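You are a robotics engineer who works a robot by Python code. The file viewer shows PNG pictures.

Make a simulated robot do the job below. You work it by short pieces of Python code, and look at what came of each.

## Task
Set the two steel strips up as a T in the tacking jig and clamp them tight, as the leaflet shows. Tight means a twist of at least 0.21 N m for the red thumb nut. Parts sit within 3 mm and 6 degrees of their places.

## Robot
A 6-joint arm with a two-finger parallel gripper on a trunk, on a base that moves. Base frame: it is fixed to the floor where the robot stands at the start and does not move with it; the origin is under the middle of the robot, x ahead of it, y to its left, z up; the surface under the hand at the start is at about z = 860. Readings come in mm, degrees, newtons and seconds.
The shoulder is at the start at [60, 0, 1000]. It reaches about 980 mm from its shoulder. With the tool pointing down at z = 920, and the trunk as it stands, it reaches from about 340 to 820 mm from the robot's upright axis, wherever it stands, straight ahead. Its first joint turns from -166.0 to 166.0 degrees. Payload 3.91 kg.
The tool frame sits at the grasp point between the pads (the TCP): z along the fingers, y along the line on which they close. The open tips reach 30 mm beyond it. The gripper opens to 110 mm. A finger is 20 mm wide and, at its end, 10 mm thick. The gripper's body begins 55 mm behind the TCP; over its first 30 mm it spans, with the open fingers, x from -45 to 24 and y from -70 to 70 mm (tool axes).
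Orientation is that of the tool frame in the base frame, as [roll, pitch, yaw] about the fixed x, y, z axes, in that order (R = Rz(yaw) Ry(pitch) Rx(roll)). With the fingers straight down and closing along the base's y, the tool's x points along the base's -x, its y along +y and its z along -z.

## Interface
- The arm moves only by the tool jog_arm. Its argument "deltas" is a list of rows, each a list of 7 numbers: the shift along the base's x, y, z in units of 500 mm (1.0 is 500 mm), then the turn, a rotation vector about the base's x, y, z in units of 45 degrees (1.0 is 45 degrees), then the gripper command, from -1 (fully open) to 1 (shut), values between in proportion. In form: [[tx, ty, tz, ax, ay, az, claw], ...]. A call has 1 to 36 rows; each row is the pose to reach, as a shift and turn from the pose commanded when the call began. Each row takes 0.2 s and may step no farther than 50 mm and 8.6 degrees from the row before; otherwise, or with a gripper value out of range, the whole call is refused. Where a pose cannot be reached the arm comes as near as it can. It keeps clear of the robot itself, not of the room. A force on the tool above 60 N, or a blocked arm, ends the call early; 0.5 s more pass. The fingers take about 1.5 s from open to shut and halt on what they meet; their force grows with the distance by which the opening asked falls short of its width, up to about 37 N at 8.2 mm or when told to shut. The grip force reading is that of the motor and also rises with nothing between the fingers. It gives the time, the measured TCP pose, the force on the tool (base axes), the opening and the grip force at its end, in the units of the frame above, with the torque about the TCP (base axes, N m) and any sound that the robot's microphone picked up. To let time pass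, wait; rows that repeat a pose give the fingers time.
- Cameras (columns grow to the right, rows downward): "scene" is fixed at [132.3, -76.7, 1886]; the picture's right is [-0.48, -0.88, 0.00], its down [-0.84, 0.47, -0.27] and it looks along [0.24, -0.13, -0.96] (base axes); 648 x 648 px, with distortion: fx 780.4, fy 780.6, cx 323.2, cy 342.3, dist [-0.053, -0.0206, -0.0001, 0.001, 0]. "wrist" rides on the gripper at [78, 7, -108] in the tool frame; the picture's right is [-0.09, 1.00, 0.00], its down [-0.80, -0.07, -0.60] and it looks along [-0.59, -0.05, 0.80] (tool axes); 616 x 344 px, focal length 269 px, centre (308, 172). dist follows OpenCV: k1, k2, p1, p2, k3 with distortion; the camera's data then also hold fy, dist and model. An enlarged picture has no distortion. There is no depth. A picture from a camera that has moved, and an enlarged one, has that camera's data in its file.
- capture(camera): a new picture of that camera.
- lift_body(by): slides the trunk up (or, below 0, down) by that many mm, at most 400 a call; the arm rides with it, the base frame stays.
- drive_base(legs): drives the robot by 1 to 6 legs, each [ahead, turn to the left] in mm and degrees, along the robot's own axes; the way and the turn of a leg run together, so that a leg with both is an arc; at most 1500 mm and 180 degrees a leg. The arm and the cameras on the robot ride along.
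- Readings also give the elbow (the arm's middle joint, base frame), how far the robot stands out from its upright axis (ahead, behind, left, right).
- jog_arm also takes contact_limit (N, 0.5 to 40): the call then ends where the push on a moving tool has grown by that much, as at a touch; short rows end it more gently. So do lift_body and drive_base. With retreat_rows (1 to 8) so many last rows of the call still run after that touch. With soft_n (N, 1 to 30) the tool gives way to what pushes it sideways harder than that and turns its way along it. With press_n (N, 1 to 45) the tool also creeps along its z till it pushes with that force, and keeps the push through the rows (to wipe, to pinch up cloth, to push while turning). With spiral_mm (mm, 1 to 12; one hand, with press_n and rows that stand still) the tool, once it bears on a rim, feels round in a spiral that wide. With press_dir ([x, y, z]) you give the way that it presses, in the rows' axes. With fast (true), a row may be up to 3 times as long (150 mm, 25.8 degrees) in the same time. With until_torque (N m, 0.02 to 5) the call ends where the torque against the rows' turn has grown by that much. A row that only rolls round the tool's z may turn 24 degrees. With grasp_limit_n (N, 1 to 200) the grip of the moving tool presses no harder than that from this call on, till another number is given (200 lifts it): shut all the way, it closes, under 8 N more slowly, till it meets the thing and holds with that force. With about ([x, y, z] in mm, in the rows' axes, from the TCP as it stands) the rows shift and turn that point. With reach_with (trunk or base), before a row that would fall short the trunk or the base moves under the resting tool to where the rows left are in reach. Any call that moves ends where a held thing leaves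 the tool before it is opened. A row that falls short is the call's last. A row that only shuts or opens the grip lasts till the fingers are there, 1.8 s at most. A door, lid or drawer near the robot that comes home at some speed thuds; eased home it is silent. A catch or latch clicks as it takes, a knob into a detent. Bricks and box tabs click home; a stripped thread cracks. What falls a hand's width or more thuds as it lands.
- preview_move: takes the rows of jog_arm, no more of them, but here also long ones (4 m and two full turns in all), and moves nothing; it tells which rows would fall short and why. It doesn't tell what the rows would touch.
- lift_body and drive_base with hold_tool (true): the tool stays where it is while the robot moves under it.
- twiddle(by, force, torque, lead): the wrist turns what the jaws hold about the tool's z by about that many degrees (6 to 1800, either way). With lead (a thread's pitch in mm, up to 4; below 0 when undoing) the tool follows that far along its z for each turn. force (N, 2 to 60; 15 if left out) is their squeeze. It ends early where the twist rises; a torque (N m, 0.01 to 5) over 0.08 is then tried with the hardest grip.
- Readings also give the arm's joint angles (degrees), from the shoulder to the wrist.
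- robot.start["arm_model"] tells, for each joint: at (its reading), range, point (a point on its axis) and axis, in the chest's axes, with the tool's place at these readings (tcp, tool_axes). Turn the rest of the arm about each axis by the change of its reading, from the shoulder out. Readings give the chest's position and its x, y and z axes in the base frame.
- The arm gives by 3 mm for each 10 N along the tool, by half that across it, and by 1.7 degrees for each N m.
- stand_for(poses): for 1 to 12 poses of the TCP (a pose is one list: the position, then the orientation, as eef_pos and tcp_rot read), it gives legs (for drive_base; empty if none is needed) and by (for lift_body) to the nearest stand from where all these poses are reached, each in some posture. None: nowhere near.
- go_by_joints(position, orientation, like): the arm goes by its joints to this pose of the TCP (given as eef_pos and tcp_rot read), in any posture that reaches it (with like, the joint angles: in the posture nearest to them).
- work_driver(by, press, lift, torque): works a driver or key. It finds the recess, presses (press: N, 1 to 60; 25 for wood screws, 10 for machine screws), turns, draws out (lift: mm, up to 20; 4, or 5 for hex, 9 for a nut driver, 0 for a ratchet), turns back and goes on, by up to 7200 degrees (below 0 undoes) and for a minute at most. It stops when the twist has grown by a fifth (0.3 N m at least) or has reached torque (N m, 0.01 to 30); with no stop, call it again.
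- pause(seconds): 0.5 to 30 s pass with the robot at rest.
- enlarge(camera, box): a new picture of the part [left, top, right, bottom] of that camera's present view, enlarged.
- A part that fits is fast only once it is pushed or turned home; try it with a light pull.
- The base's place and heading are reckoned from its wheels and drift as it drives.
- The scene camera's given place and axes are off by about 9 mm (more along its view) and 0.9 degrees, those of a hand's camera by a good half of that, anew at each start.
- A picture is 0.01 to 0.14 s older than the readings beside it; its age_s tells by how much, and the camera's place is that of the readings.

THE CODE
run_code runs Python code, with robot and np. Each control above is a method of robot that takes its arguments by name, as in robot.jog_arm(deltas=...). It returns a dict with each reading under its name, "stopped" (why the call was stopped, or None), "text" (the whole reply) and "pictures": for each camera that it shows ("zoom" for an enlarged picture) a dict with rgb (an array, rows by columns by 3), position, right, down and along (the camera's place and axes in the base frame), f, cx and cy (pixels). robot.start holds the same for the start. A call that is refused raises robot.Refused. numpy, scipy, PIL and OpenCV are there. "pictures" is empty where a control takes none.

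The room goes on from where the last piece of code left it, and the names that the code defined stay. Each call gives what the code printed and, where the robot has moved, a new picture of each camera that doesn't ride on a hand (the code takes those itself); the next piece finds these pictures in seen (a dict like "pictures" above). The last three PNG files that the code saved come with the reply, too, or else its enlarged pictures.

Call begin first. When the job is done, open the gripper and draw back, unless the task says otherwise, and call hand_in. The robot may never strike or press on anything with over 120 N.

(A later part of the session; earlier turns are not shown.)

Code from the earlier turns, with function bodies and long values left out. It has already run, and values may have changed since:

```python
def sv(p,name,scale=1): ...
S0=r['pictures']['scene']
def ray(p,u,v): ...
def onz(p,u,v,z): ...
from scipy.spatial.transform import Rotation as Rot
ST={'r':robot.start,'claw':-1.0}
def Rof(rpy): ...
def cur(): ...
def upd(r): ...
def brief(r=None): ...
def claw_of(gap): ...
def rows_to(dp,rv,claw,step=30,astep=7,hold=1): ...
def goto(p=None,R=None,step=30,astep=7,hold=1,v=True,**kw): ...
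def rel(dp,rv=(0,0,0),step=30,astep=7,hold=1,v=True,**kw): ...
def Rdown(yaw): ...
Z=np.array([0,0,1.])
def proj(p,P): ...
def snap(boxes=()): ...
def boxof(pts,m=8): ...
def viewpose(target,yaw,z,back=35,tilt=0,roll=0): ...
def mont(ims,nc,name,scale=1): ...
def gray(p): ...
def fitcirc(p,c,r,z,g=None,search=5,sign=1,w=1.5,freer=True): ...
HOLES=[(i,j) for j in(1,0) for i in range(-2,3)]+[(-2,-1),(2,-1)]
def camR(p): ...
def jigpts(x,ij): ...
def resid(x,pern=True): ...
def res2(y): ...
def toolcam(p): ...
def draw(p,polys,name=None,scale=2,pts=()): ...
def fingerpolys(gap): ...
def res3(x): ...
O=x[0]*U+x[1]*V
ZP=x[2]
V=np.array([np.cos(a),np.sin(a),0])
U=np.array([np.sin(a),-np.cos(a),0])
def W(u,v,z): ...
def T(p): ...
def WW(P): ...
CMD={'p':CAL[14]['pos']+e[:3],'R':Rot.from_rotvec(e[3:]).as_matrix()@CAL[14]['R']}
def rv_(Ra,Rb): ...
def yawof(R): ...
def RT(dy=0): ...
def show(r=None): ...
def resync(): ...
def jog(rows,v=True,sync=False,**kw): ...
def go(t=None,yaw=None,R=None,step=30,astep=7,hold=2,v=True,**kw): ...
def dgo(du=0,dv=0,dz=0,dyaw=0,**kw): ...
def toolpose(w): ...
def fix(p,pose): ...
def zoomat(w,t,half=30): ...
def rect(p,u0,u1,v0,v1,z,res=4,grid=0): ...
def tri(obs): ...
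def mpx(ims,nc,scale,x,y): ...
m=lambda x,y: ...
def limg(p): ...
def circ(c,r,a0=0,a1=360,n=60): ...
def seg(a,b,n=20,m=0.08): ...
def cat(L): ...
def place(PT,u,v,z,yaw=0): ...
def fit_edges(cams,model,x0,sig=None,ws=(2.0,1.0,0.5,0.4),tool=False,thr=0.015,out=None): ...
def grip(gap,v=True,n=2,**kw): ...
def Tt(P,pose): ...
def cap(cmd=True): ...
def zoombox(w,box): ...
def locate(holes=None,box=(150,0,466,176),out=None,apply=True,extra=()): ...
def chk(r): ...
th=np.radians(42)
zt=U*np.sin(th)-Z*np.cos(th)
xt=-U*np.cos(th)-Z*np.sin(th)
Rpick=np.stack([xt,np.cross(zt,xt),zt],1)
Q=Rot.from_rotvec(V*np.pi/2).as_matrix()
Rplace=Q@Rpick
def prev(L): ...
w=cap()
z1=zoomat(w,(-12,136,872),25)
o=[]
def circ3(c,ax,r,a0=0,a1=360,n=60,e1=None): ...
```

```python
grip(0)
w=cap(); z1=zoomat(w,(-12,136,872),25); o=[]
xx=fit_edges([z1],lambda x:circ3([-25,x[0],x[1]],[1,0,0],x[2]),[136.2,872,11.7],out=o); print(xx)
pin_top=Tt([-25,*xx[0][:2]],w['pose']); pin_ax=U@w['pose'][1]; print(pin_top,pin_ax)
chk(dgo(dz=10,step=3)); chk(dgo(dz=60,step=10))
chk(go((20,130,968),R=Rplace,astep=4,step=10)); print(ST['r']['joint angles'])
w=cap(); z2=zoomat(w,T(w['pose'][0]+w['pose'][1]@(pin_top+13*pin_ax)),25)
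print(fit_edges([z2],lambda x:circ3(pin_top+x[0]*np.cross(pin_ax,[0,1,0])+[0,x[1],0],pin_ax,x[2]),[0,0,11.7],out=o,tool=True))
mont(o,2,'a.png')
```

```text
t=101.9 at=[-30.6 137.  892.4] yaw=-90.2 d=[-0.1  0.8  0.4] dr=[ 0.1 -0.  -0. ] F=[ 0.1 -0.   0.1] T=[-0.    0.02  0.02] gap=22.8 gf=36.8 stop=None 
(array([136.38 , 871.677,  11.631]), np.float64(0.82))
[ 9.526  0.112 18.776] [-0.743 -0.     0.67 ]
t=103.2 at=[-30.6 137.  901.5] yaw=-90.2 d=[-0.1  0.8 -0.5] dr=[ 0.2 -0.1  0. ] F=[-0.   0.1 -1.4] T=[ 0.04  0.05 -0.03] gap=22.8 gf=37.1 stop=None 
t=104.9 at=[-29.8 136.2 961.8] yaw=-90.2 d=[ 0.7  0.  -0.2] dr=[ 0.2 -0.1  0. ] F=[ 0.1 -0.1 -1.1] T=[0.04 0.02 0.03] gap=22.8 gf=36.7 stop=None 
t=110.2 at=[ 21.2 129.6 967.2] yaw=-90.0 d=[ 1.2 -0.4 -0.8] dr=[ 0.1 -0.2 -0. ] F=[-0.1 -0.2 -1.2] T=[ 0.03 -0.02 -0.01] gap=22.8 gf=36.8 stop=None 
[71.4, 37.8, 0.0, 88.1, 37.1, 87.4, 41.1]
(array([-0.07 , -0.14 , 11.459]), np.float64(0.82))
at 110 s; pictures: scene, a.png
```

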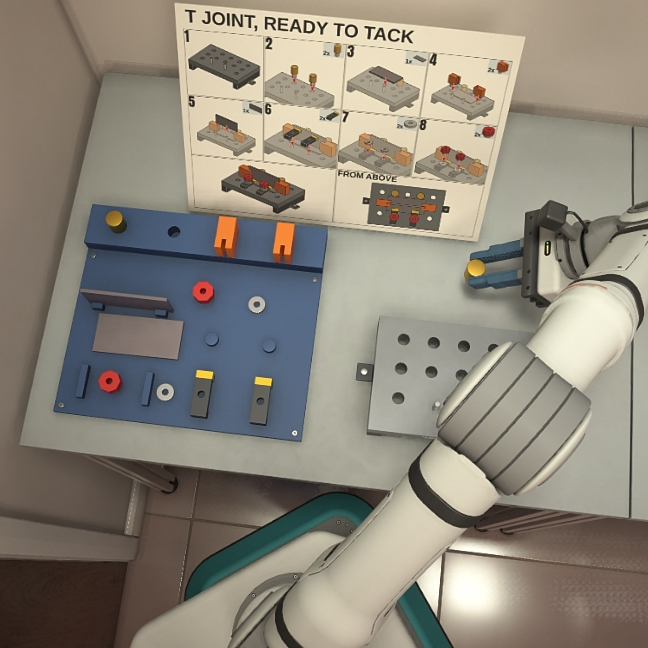

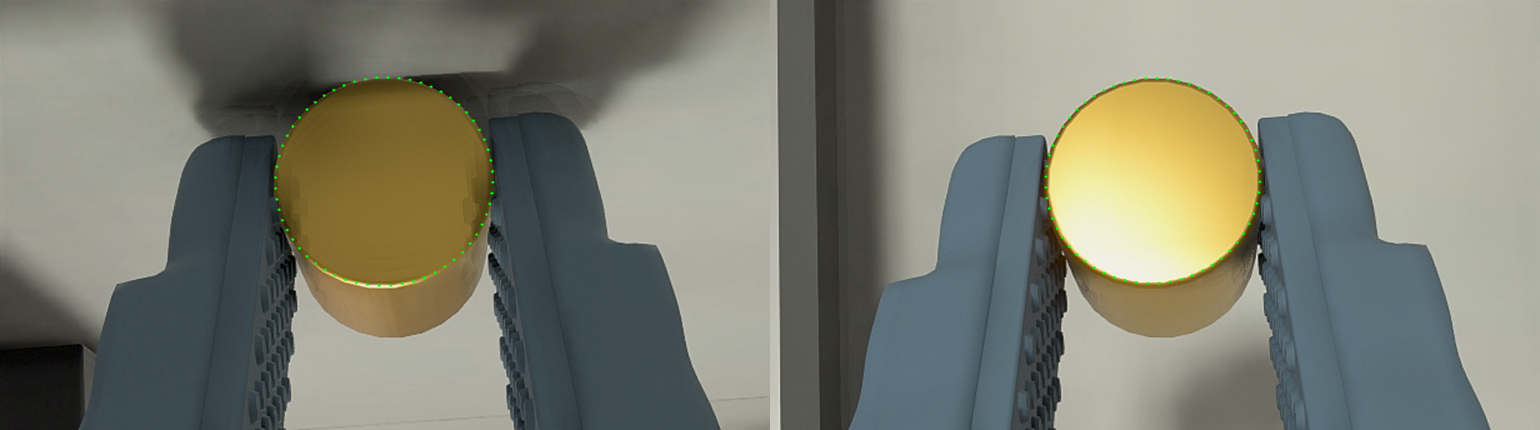

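```python
tip=pin_top+44*pin_ax; tip[1]=0
def aim(tip,t,**kw):
    R=cur()[1]; return go(T(W(*t)-R@tip),**kw)
chk(aim(tip,(40,40,ZP+12),step=8,hold=3))
o=[]; e,w,z=locate(box=(130,10,486,210),out=o)
print(T(CMD['p']+w['pose'][1]@tip), T(O+w['pose'][1]@pin_ax))
mont(o,1,'a.png',1.3)
```

```text
t=113.5 at=[ 60.1  40.5 965.6] yaw=-90.0 d=[-0.1  0.6 -0.1] dr=[ 0.  -0.2  0. ] F=[ 0.1 -0.2 -1.4] T=[-0.03 -0.02  0.  ] gap=22.8 gf=37.0 stop=None 
locate: true-CMD [ 0.03  0.49 -0.39] yaw err -0.02 inl 0.62
[ 40.025  40.412 915.766] [ 0.003 -0.    -1.   ]
at 114 s; pictures: scene, a.png
```

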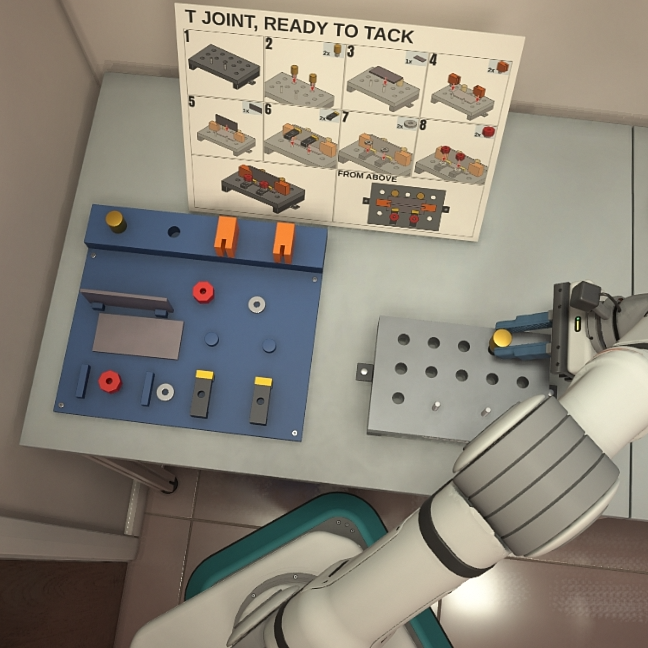

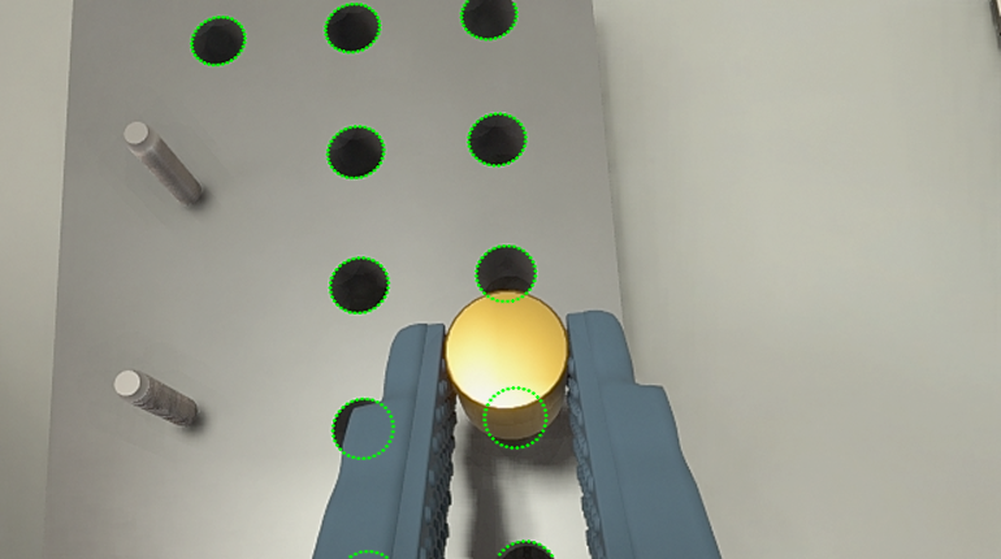

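```python
chk(aim(tip,(40,40,ZP+3),step=3))
e,w,z=locate(box=(130,10,486,210)); print(T(CMD['p']+w['pose'][1]@tip))
r=aim(tip,(40,40,ZP-19),step=1.2,contact_limit=5)
o=[]; e,w,z=locate(box=(130,10,486,210),out=o); print(T(CMD['p']+w['pose'][1]@tip))
mont(o,1,'a.png',1.3)
```

```text
t=114.6 at=[ 59.5  40.3 956.7] yaw=-90.0 d=[-0.6  0.3 -0. ] dr=[ 0.1 -0.2 -0. ] F=[ 0.1  0.2 -1.2] T=[ 0.   -0.02  0.01] gap=22.8 gf=36.8 stop=None 
locate: true-CMD [ 0.07 -0.27 -0.05] yaw err 0.04 inl 0.55
[ 40.06   39.822 907.105]
t=119.1 at=[ 59.   40.6 935.5] yaw=-90.0 d=[0. 0. 0.] dr=[0. 0. 0.] F=[0.5 1.  0.5] T=[0.04 0.02 0.  ] gap=22.8 gf=36.5 stop=stopped in row 20: the force on the tool changed by as much as was asked; the commanded pose now lies on the row's line, as far along as the tool got stopped in row 20: the force on the tool changed by as much as was asked; the commanded pose now lies on the row's line, as far along as the tool got
locate: true-CMD [ 1.51 -0.8   1.42] yaw err 0.03 inl 0.47
[ 40.22   39.938 887.42 ]
at 119 s; pictures: scene, a.png
```

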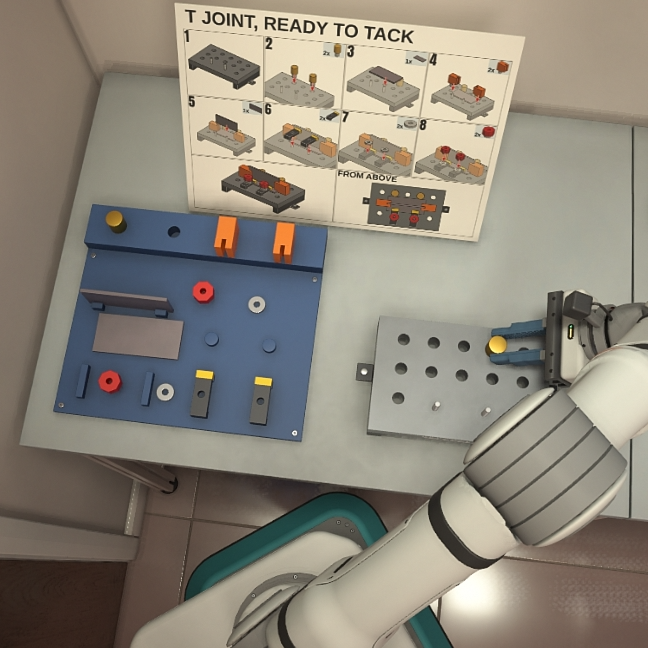

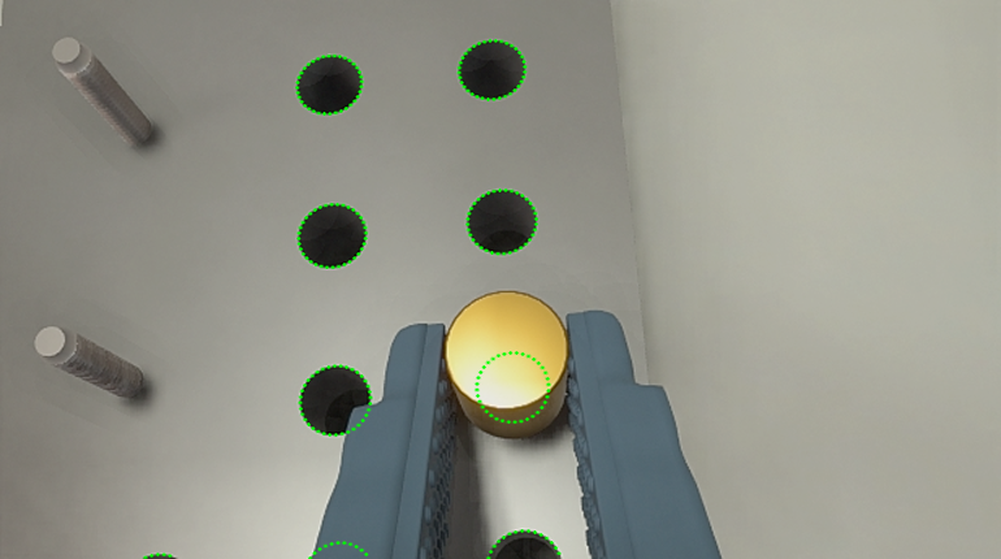

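```python
grip(44)
chk(dgo(du=15,dz=25,step=8)); chk(dgo(dz=40))
chk(go((30,20,1000),R=RT(-90),astep=6)); chk(go((20,0,990),0,hold=3))
o=[]; e,w,z=locate(box=(130,10,486,210),out=o)
z1=zoomat(w,(40,40,917),25)
print(fit_edges([z1],lambda x:cat([circ([40+x[0],40+x[1],x[2]],11.7),circ([40+x[0],40+x[1],x[3]],12,215,325,30)]),[0,0,930,ZP],sig=[.2,.05,3,3],out=o))
mont(o,2,'a.png')
```

```text
t=120.1 at=[ 59.   40.6 935.3] yaw=-90.0 d=[-1.5  0.8 -1.6] dr=[0. 0. 0.] F=[-0.1 -0.1 -0.2] T=[ 0.    0.   -0.02] gap=43.8 gf=0.1 stop=None 
t=121.4 at=[ 75.   40.3 963.3] yaw=-90.0 d=[-0.5  0.5  1.4] dr=[0. 0. 0.] F=[ 0.2 -0.1  0.1] T=[0.01 0.02 0.02] gap=43.8 gf=0.1 stop=None 
t=122.5 at=[  75.    40.5 1002.1] yaw=-90.0 d=[-0.5  0.7  0.2] dr=[0. 0. 0.] F=[-0.  -0.1  0.2] T=[-0.01 -0.01 -0.02] gap=43.8 gf=0.1 stop=None 
t=124.8 at=[  28.9   20.4 1000. ] yaw=-90.0 d=[-1.1  0.4  0. ] dr=[ 0.3 -0.3  0. ] F=[-0.  -0.4 -0.4] T=[0.   0.03 0.04] gap=43.8 gf=0.1 stop=None 
t=128.0 at=[ 19.6  -0.4 990.1] yaw=-0.1 d=[-0.4 -0.4  0.1] dr=[-0.1  0.  -0.1] F=[ 0.1 -0.  -0.2] T=[-0.   -0.01 -0.02] gap=43.8 gf=0.0 stop=None 
locate: true-CMD [-0.7  -0.19  0.17] yaw err 0.07 inl 0.86
(array([  0.477,  -0.001, 929.63 , 904.047]), np.float64(0.77))
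at 128 s; pictures: scene, a.png
```

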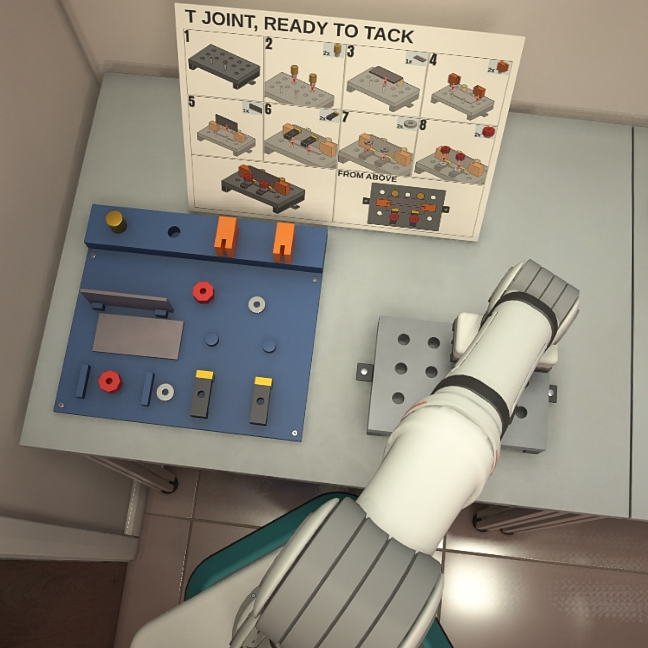

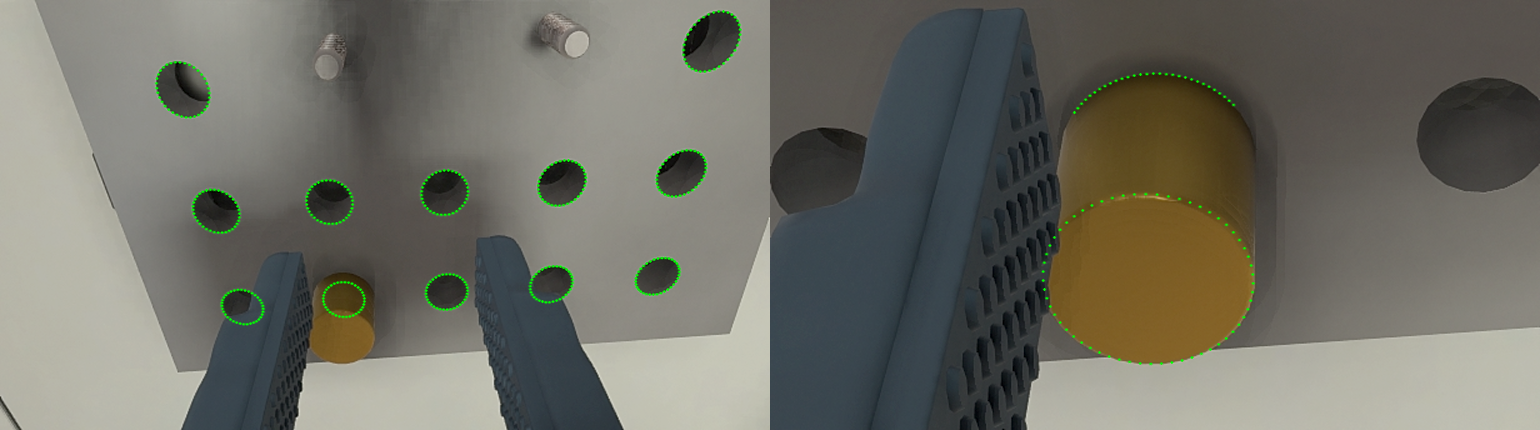

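```python
def locate(holes=None,box=(130,10,486,210),out=None,apply=True,mask=None):
    w=cap(); z=zoombox(w,list(box)); p=T(w['pose'][0])
    base=cat([circ([40*i,40*j,0],8,n=36) for i,j in (holes or HOLES)])
    def model(x): return place((base[0]-[p[0],p[1],0],base[1]),p[0]+x[0],p[1]+x[1],ZP+x[2],x[3])
    x,inl=fit_edges([z],model,[0,0,0,0],sig=[3,3,3,0.5],ws=(3,1.5,.7,.4),out=out)
    print('locate: true-CMD',(-x[:3]).round(2),'yaw err',(-x[3]).round(2),'inl',inl)
    if apply: CMD['p']=CMD['p']-x[0]*U-x[1]*V-x[2]*Z
    pose=(w['pose'][0]-x[0]*U-x[1]*V-x[2]*Z, Rot.from_euler('z',-x[3],degrees=True).as_matrix()@w['pose'][1])
    return -x,fix(w,pose),fix(z,pose)
HOLES.remove((1,1))
print('wall foot',T(onz(S0,140,470,0)),T(onz(S0,138,530,0)),'corner line',[T(onz(S0,*q,zz)).round() for q in[(103,73),(65,0)] for zz in(860,1000,1100)])
chk(go((-440,150,1000),0,step=35)); 
chk(go((-495,164.3,960),0,step=10,contact_limit=6,hold=3))
w=cap(); z=zoomat(w,(-495,164.3,905),25); o=[]
xx=fit_edges([z],lambda x:circ([x[0],x[1],913.0],x[2]),[-495,164.3,11.8],out=o); print(xx)
mont(o+[w],2,'a.png')
```

```text
wall foot [-619.35   -96.596    0.   ] [-599.102 -236.716    0.   ] corner line [array([-576.,  419.,  860.]), array([-519.,  328., 1000.]), array([-478.,  262., 1100.]), array([-666.,  547.,  860.]), array([-596.,  438., 1000.]), array([-547.,  360., 1100.])]
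t=131.4 at=[-440.2  149.7  999.9] yaw=-0.2 d=[-0.2 -0.3 -0.1] dr=[-0.1 -0.1 -0.2] F=[-0.8  0.1  0.4] T=[-0.05 -0.01  0.  ] gap=43.8 gf=0.0 stop=None 
t=134.9 at=[-496.   165.   959.5] yaw=-0.2 d=[-1.   0.7 -0.5] dr=[-0.1  0.  -0.2] F=[ 0.1  0.3 -0. ] T=[0.   0.01 0.02] gap=43.8 gf=0.2 stop=None 
(array([-494.847,  164.346,   11.96 ]), np.float64(0.82))
at 135 s; pictures: scene, a.png
```

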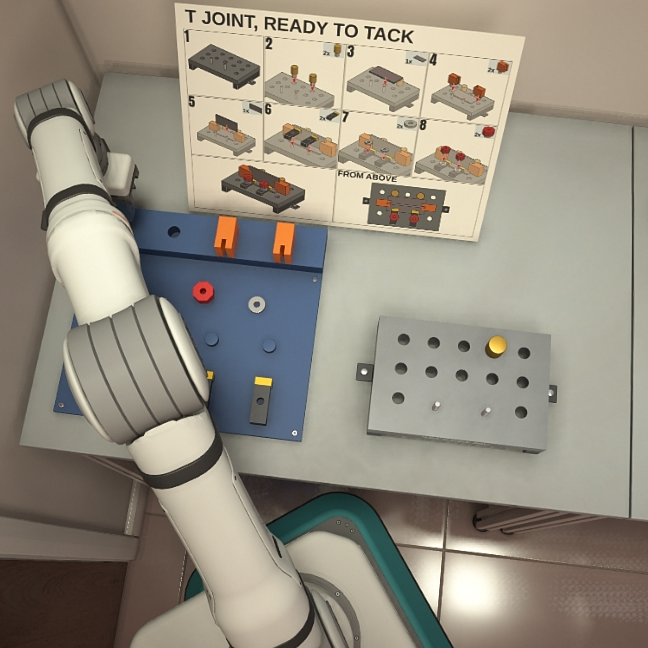

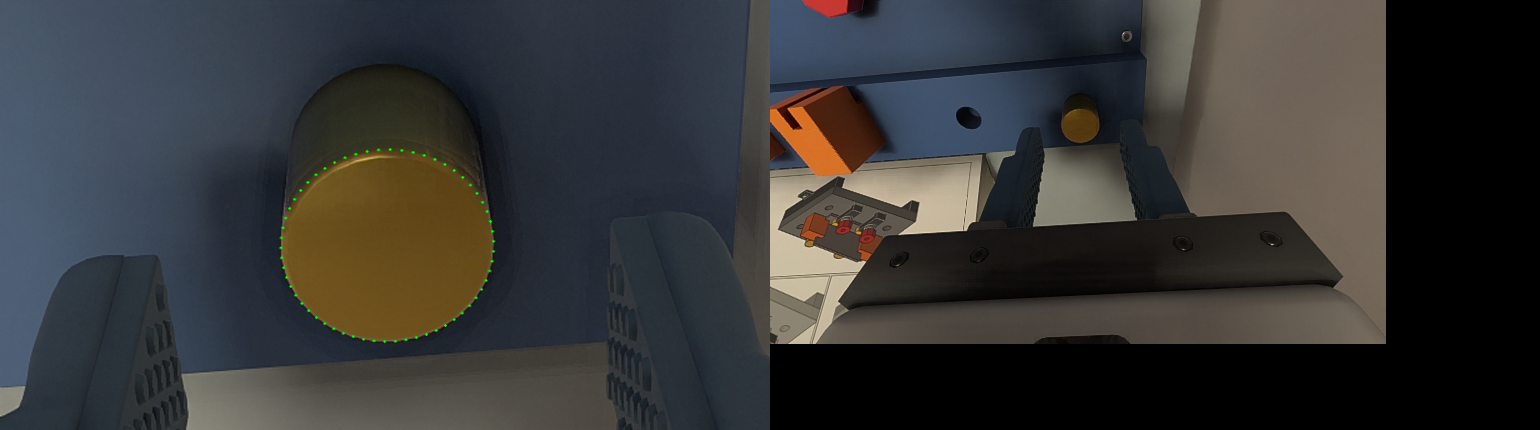

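```python
chk(go((-494.85,164.3,920.5),0,step=5,contact_limit=5))
grip(0)
def pin_in_hand(zt,out=None):
    w=cap(); z=zoombox(w,[250,100,366,165])
    x,inl=fit_edges([z],lambda x:circ([x[0],x[1],zt+26],12,-60,60,30),[0,0],out=out,tool=True,ws=(2,.7,.4)); print('pin in hand',x,inl,'gap',ST['r']['finger_gap']); return x
o=[]; ZT=920.5-913.2; pin_in_hand(ZT,o)
chk(dgo(dz=24,step=4,contact_limit=10)); chk(go((-494.85,164.3,975),step=10)); pin_in_hand(ZT,o)
chk(go((-470,105,975),step=10)); 
chk(go((-300,105,975),step=15)); pin_in_hand(ZT)
chk(go((-150,100,975),step=15)); pin_in_hand(ZT)
chk(go((-40,40,975),step=15,hold=3)); xp=pin_in_hand(ZT,o)
e,w,z=locate(out=o)
mont(o,2,'a.png')
```

```text
t=137.3 at=[-494.4  164.4  920.3] yaw=-0.2 d=[ 0.5  0.1 -0.2] dr=[-0.1  0.  -0.2] F=[ 0.1  0.1 -0.4] T=[ 0.01 -0.    0.  ] gap=43.8 gf=0.1 stop=None 
t=138.7 at=[-495.6  164.9  919.9] yaw=-0.2 d=[-0.7  0.6 -0.6] dr=[-0.1  0.  -0.2] F=[ 0.1 -0.1 -0.1] T=[ 0.02 -0.01 -0.02] gap=22.8 gf=36.9 stop=None 
pin in hand [-0.293 -0.076] 1.0 gap 22.8
t=140.6 at=[-494.1  165.5  944.9] yaw=-0.2 d=[0.8 1.2 0.4] dr=[-0.1  0.  -0.2] F=[ 0.2  0.1 -1.3] T=[ 0.01 -0.01 -0.03] gap=22.8 gf=36.7 stop=None 
t=141.9 at=[-494.4  164.6  976. ] yaw=-0.2 d=[0.5 0.3 1. ] dr=[-0.1  0.  -0.2] F=[ 0.2 -0.5 -1.2] T=[ 0.01 -0.01  0.  ] gap=22.8 gf=36.9 stop=None 
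pin in hand [-0.295 -0.038] 0.9 gap 22.8
t=143.9 at=[-470.1  105.4  975.9] yaw=-0.2 d=[-0.1  0.4  0.9] dr=[-0.1  0.  -0.2] F=[ 0.  -0.1 -1.4] T=[0.   0.01 0.  ] gap=22.8 gf=36.9 stop=None 
t=147.0 at=[-300.3  105.   975.2] yaw=-0.1 d=[-0.3 -0.   0.2] dr=[-0.  -0.3 -0.1] F=[ 0.3  0.3 -1.4] T=[ 0.03 -0.02  0.02] gap=22.8 gf=37.4 stop=None 
pin in hand [-0.291 -0.041] 0.97 gap 22.8
t=149.7 at=[-149.6  100.5  977.2] yaw=-0.1 d=[0.4 0.5 2.2] dr=[-0.  -0.3 -0.1] F=[ 0.1 -0.1 -1.3] T=[ 0.01 -0.01  0.  ] gap=22.8 gf=36.9 stop=None 
pin in hand [-0.336 -0.035] 1.0 gap 22.8
t=152.2 at=[-40.2  40.2 975.9] yaw=-0.1 d=[-0.2  0.2  0.9] dr=[-0.  -0.3 -0.1] F=[ 0.3  0.2 -1.2] T=[-0.03  0.01  0.02] gap=22.8 gf=37.4 stop=None 
pin in hand [-0.34  -0.035] 1.0 gap 22.8
locate: true-CMD [-0.52 -0.24  0.83] yaw err -0.03 inl 0.72
at 152 s; pictures: scene, a.png
```

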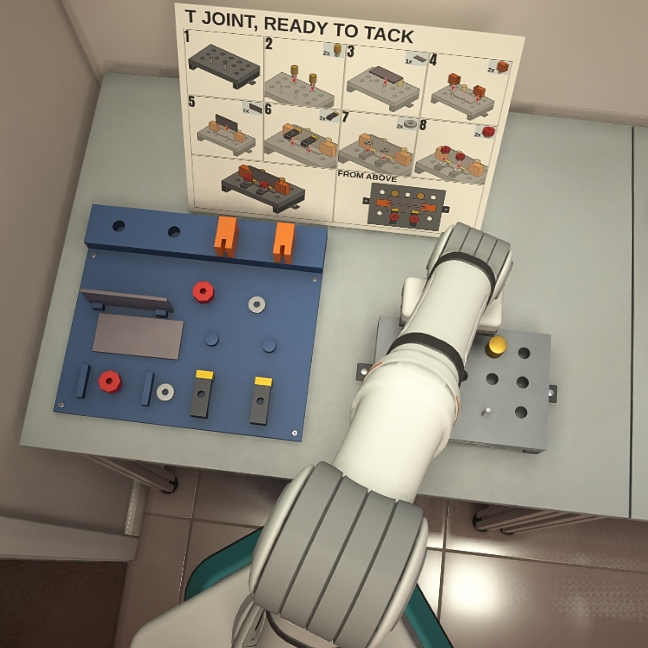

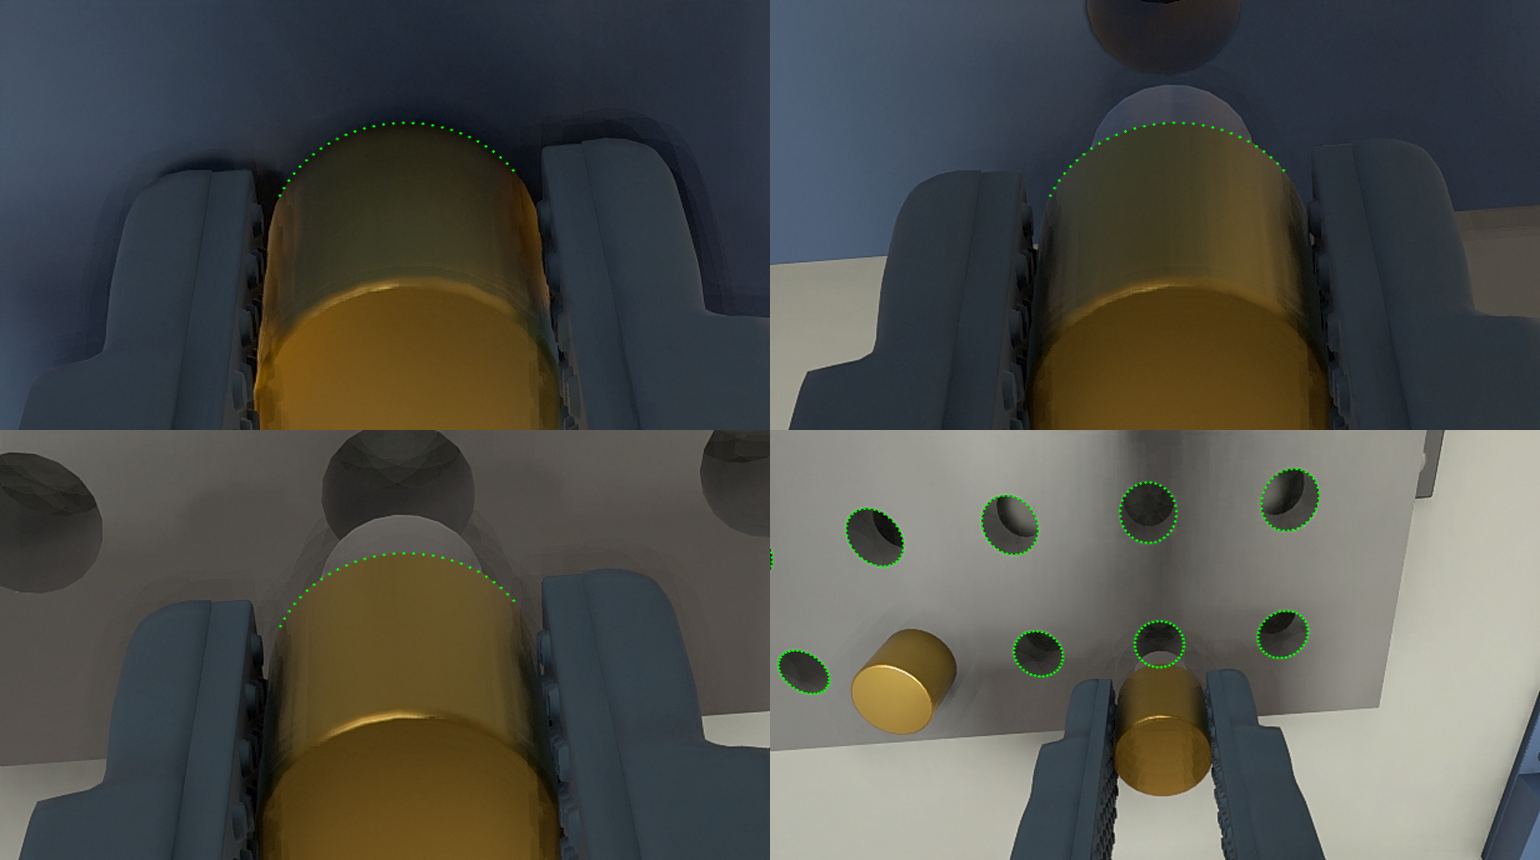

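```python
tip=np.array([-0.3,0,ZT+44])
chk(aim(tip,(-40,40,ZP+3),step=5))
e,w,z=locate(); print(T(CMD['p']+w['pose'][1]@tip))
r=aim(tip,(-40,40,ZP-19),step=1.2,contact_limit=5)
o=[]; e,w,z=locate(out=o); d=T(CMD['p']+w['pose'][1]@tip); print(d)
if d[2]<ZP-15:
    grip(44); chk(dgo(dz=45,step=10)); HOLES.remove((-1,1))
    chk(go((0,0,995),0,hold=3)); e,w,z=locate(out=o)
    for uu in(-40,40):
        z1=zoomat(w,(uu,40,917),25)
        print(fit_edges([z1],lambda x:cat([circ([uu+x[0],40+x[1],x[2]],11.7),circ([uu+x[0],40+x[1],x[3]],12,215,325,30)]),[0,0,930,ZP],sig=[.2,.05,3,3],out=o))
mont(o,2,'a.png')
```

```text
t=153.5 at=[-40.7  40.  958.4] yaw=-0.1 d=[-0.4  0.3 -0.1] dr=[-0.  -0.3 -0.1] F=[ 0.1  0.  -1.4] T=[ 0.04  0.   -0.01] gap=22.8 gf=37.0 stop=None 
locate: true-CMD [-0.36  0.47 -0.26] yaw err 0.01 inl 0.64
[-40.351  40.438 906.891]
t=157.9 at=[-39.7  39.9 936.9] yaw=-0.1 d=[0.5 0.2 0.4] dr=[-0.1 -0.3 -0.1] F=[-0.2 -0.3 -0.7] T=[-0.01  0.02  0.01] gap=22.8 gf=36.8 stop=None 
locate: true-CMD [0.28 0.16 0.42] yaw err 0.03 inl 0.58
[-39.754  40.077 885.569]
t=158.9 at=[-39.7  39.9 936.7] yaw=-0.1 d=[ 0.2  0.  -0.2] dr=[-0.1 -0.3 -0.1] F=[ 0.2 -0.  -0.1] T=[-0.04 -0.01 -0.05] gap=44.1 gf=0.0 stop=None 
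t=161.1 at=[-38.   40.2 981.1] yaw=-0.1 d=[ 2.   0.3 -0.8] dr=[-0.1 -0.3 -0.1] F=[-0.1 -0.   0.4] T=[ 0.01 -0.03 -0.01] gap=44.1 gf=0.0 stop=None 
t=162.2 at=[  2.1  -0.9 994. ] yaw=-0.1 d=[ 2.1 -0.9 -1. ] dr=[-0.  -0.2 -0.1] F=[ 0.3 -0.2 -0. ] T=[-0.03  0.02  0.01] gap=44.1 gf=0.1 stop=None 
locate: true-CMD [ 1.19  0.09 -1.45] yaw err 0.04 inl 1.01
(array([  0.416,   0.003, 929.565, 900.495]), np.float64(0.23))
(array([  1.471,   7.509, 918.659, 891.527]), np.float64(0.46))
at 162 s; pictures: scene, a.png
```

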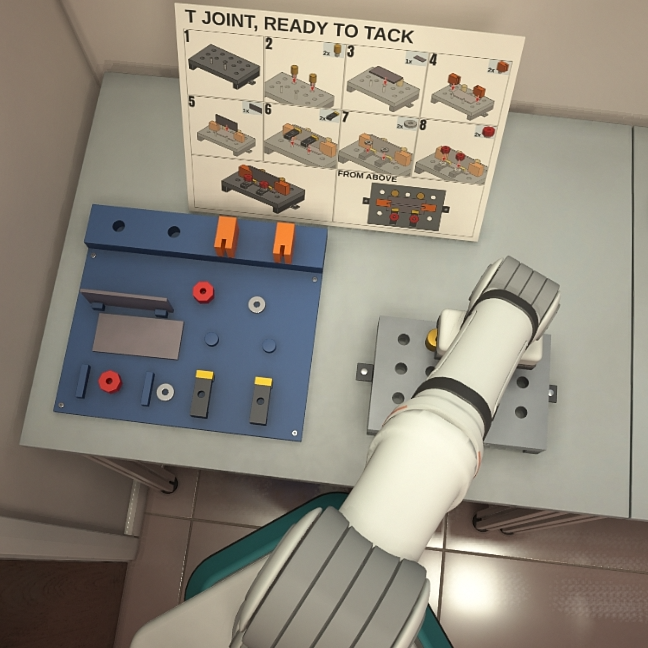

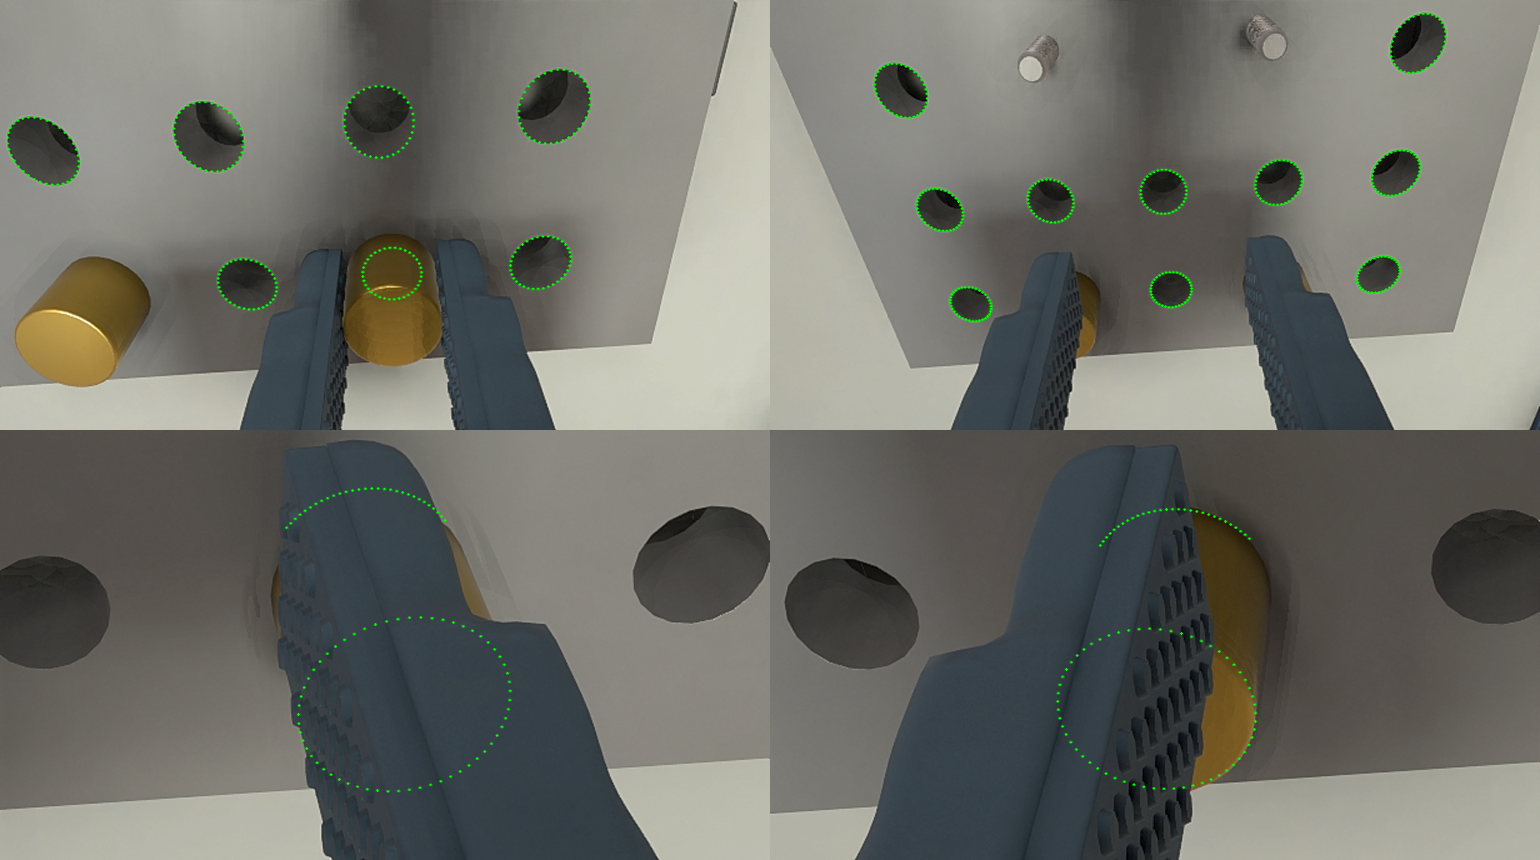

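```python
grip(110); o=[]
e,w,z=locate()
for uu in(-40,40):
    z1=zoomat(w,(uu,40,917),25)
    print(fit_edges([z1],lambda x:cat([circ([uu+x[0],40+x[1],x[2]],11.7),circ([uu+x[0],40+x[1],x[3]],12,215,325,30)]),[0,0,930,ZP],sig=[.2,.05,3,3],out=o))
SD={-1:[],1:[]}
for t,yw in [((0,-45,995),0),((10,-40,995),80),((-10,-40,995),-80)]:
    chk(go(t,yw,hold=3)); e,w,z=locate()
    for s_ in SD: SD[s_].append(zoomat(w,(32*s_,-45,925),20))
mont(o,2,'a.png')
mont(SD[-1]+SD[1],3,'b.png',0.85)
```

```text
t=163.8 at=[  2.   -1.1 994.3] yaw=0.0 d=[ 0.8 -1.2  0.7] dr=[-0.1 -0.3  0. ] F=[-0.1 -0.1 -0. ] T=[0.   0.01 0.05] gap=109.9 gf=0.0 stop=None 
locate: true-CMD [-0.12 -0.3   0.47] yaw err -0.01 inl 0.94
(array([  0.099,   0.019, 929.584, 903.791]), np.float64(0.8))
(array([ -0.105,  -0.009, 929.556, 903.9  ]), np.float64(0.77))
t=164.9 at=[ -0.7 -45.2 995.2] yaw=0.0 d=[-0.7 -0.2  0.2] dr=[ 0.  -0.3  0. ] F=[-0.3 -0.7  0.1] T=[ 0.02  0.02 -0.01] gap=109.9 gf=0.1 stop=None 
locate: true-CMD [-0.44  0.16 -0.  ] yaw err -0.05 inl 0.94
t=168.0 at=[  9.7 -40.2 994.8] yaw=80.1 d=[-0.3 -0.2 -0.2] dr=[ 0.1 -0.   0.1] F=[-0.  -0.2  0.1] T=[-0.02 -0.02 -0.02] gap=109.9 gf=0.1 stop=None 
locate: true-CMD [ 0.1  -0.33 -0.53] yaw err 0.04 inl 0.82
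t=173.3 at=[ -8.7 -39.7 996.1] yaw=-80.1 d=[1.3 0.3 1.1] dr=[-0.1 -0.  -0.1] F=[ 0.1 -0.  -0. ] T=[ 0.01  0.03 -0.02] gap=109.9 gf=0.0 stop=None 
locate: true-CMD [-0.02  0.37  0.96] yaw err -0.06 inl 0.71
at 173 s; pictures: scene, a.png, b.png
```

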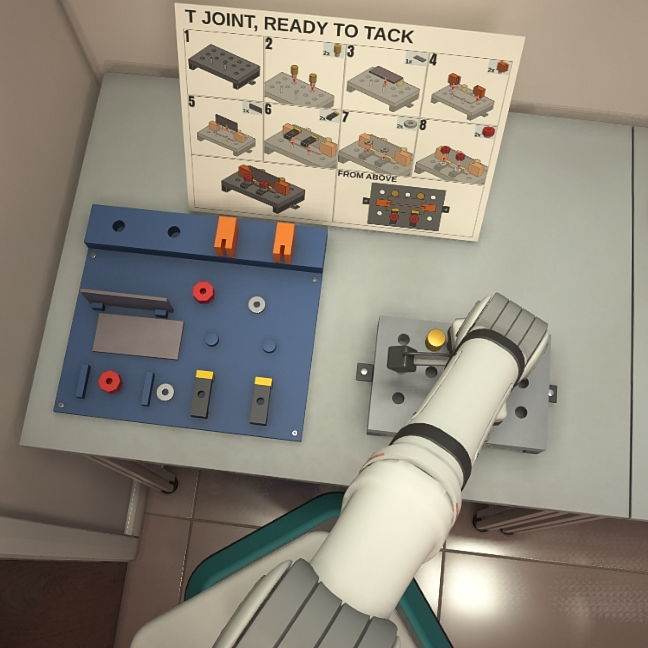

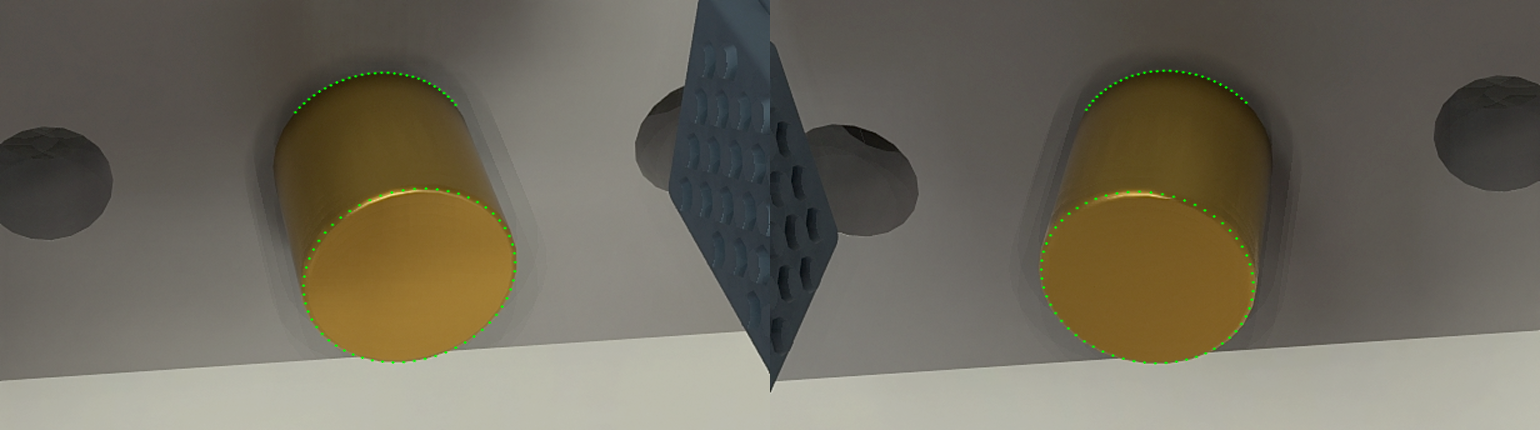

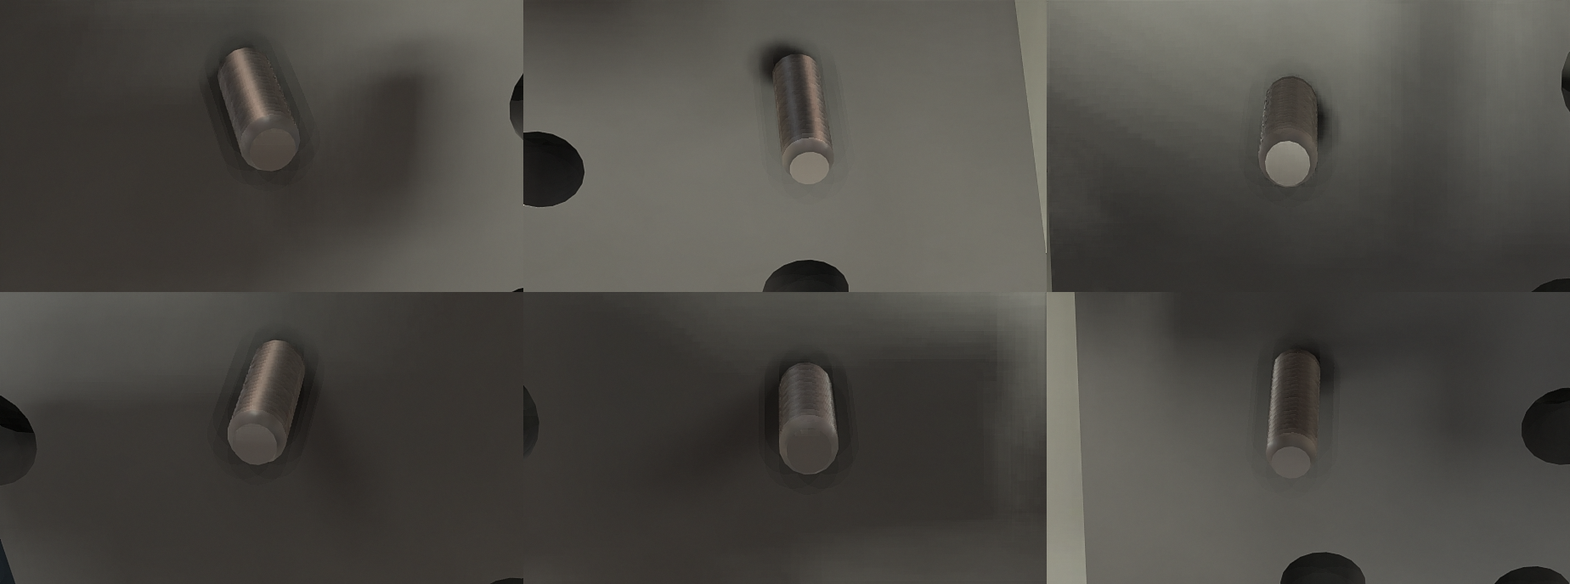

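```python
ims=SD[-1]+SD[1]; m=lambda x,y: mpx(ims,3,0.85,x,y)
sL=tri([m(272,149),m(809,168),m(1287,163)]); sR=tri([m(256,444),m(809,451),m(1291,462)]); print(sL,sR)
o=[]
for s_,s0 in((-1,sL),(1,sR)):
    print(fit_edges(SD[s_],lambda x:circ(x[:3],x[3],n=30),[*s0[0],3.0],ws=(.6,.4,.3),out=o))
chk(go((-20,-20,1000),0))
ST1={}
for n,t,yw in [('a',(-445,-5,985),0),('b',(-445,40,985),0),('c',(-420,20,990),75)]:
    chk(go(t,yw,hold=3)); w=cap(); ST1[n]=[w,zoomat(w,(-445,30,875),55)]
mont([ST1[n][1] for n in 'abc']+[rect(ST1['a'][1],-520,-370,-15,70,875,4,10)],2,'a.png',1.25)
```

```text
(array([-32.09, -48.03, 931.86]), array([0.02, 0.07, 0.05])) (array([ 31.92, -47.99, 931.78]), array([0.17, 0.1 , 0.11]))
(array([-32.066, -47.986, 931.955,   2.974]), np.float64(0.96))
(array([ 31.954, -48.016, 932.083,   2.987]), np.float64(0.86))
t=176.2 at=[-19.3 -20.7 998.5] yaw=0.0 d=[ 0.7 -0.7 -1.5] dr=[-0.1 -0.   0. ] F=[ 0.1  0.  -0.3] T=[ 0.   -0.02 -0.02] gap=109.9 gf=0.2 stop=None 
t=179.9 at=[-445.    -4.7  984.2] yaw=-0.1 d=[-0.   0.3 -0.8] dr=[-0.2 -0.1 -0.1] F=[-0.3 -0.2 -0. ] T=[ 0.02 -0.02  0.02] gap=109.9 gf=0.1 stop=None 
t=181.0 at=[-445.3   39.9  985.9] yaw=-0.1 d=[-0.3 -0.1  0.9] dr=[-0.2  0.  -0.1] F=[0.4 0.2 0.4] T=[-0.02  0.01 -0.01] gap=109.9 gf=0.0 stop=None 
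t=183.9 at=[-419.9   20.   989.1] yaw=75.1 d=[ 0.1  0.  -0.9] dr=[0.  0.1 0.1] F=[-0.2  0.2  0.1] T=[-0.01 -0.04 -0.01] gap=109.9 gf=0.0 stop=None
at 184 s; pictures: scene, a.png
```

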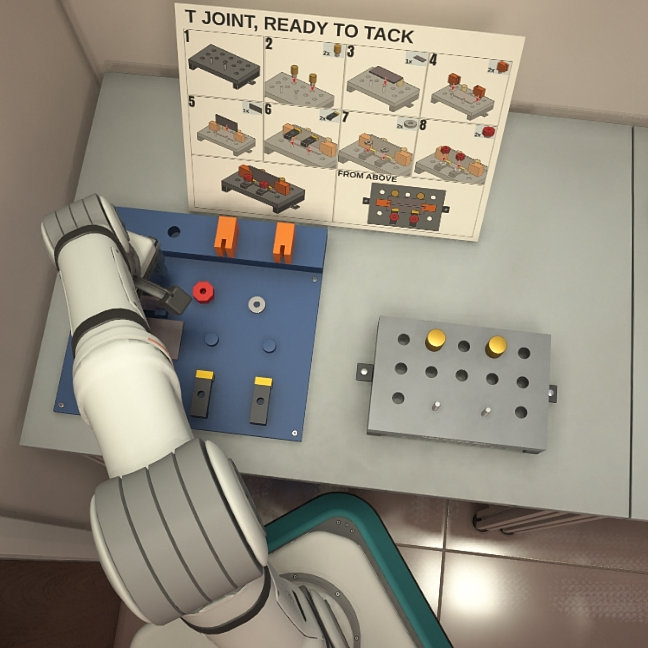

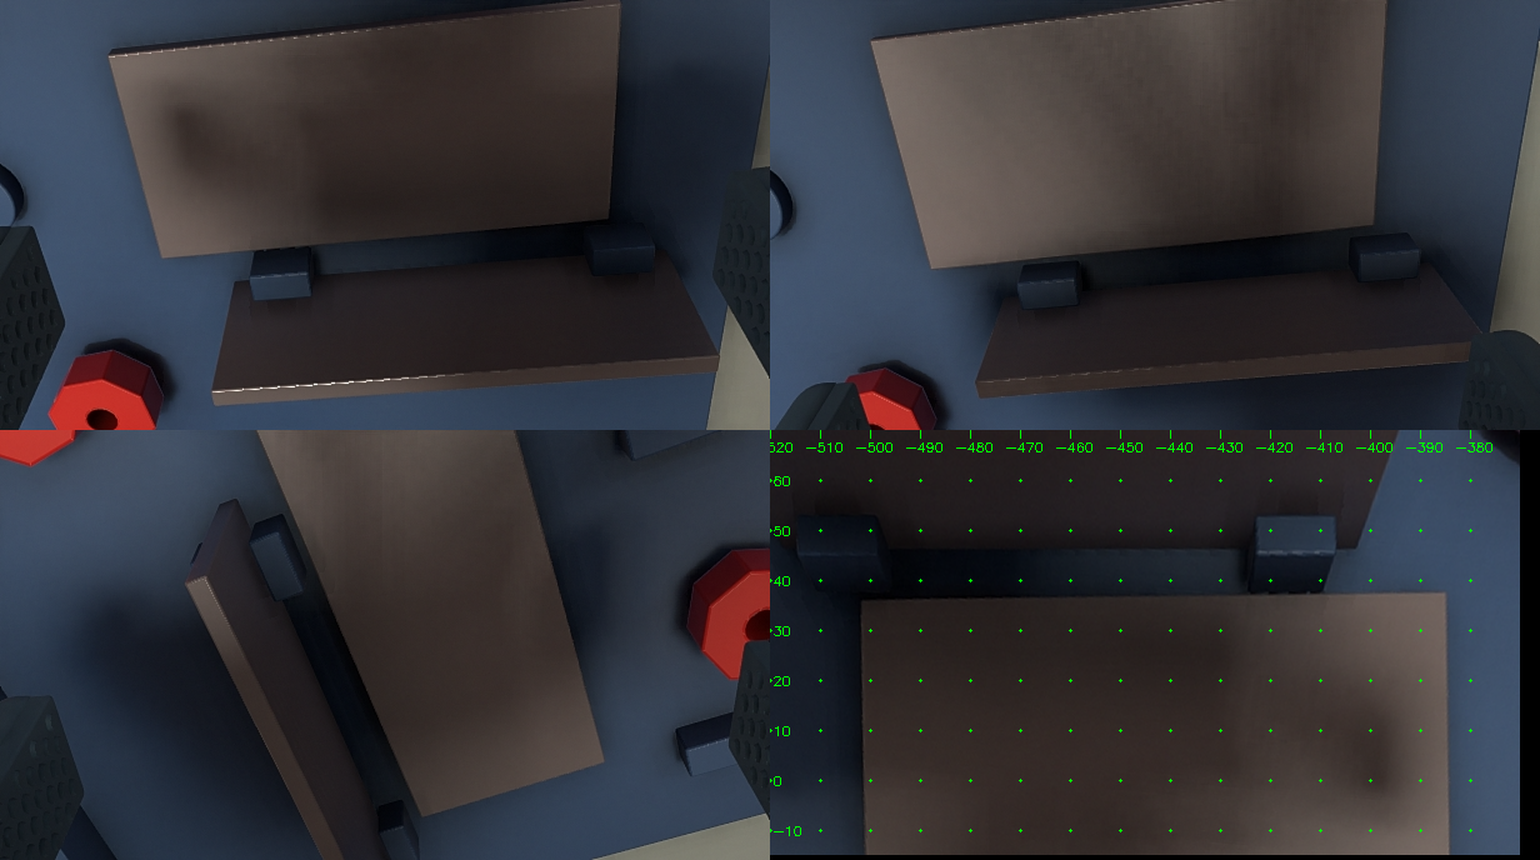

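```python
ims=[ST1[n][1] for n in 'abc']; m=lambda x,y: mpx(ims,2,1.25,x,y)
for n,L in [('flat FR',[(109,57),(871,42)]),('flat BR',[(161,258),(931,268)]),('flat BL',[(609,218),(1374,224),(422,816)]),('flat FL',[(620,4),(604,761)]),
 ('up top front R',[(212,392),(976,383),(206,576)]),('up top back R',[(214,405),(979,398),(186,583)]),('up bot front R',[(234,282),(1002,299),(237,499)]),('up top front L',[(719,354),(1488,341)]),
 ('rest R top',[(312,295),(1080,304),(278,600)])]:
    print(n,tri([m(*q) for q in L]))
def rectm(x,L=None,Wd=None):
    L=x[4] if L is None else L; Wd=x[5] if Wd is None else Wd
    c=[(-L/2,-Wd/2,0),(L/2,-Wd/2,0),(L/2,Wd/2,0),(-L/2,Wd/2,0)]
    return place(cat([seg(c[k],c[(k+1)%4],30 if k%2==0 else 20) for k in range(4)]),*x[:4])
```

```text
flat FR (array([-382.1 ,  -13.91,  868.62]), array([0.31, 0.31]))
flat BR (array([-383.02,   40.39,  869.97]), array([0.17, 0.17]))
flat BL (array([-503.08,   39.29,  868.9 ]), array([0.42, 0.55, 0.27]))
flat FL (array([-502.27,  -15.89,  869.  ]), array([0.15, 0.15]))
up top front R (array([-400.34,   52.98,  914.4 ]), array([0.32, 0.33, 0.01]))
up top back R (array([-400.17,   57.19,  914.35]), array([0.28, 0.32, 0.25]))
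up bot front R (array([-400.13,   52.42,  865.89]), array([0.59, 0.66, 0.26]))
up top front L (array([-521.24,   54.17,  911.5 ]), array([0.27, 0.27]))
rest R top (array([-423.08,   50.75,  877.78]), array([0.32, 0.31, 0.15]))
at 184 s; pictures: none, as the robot has not moved
```

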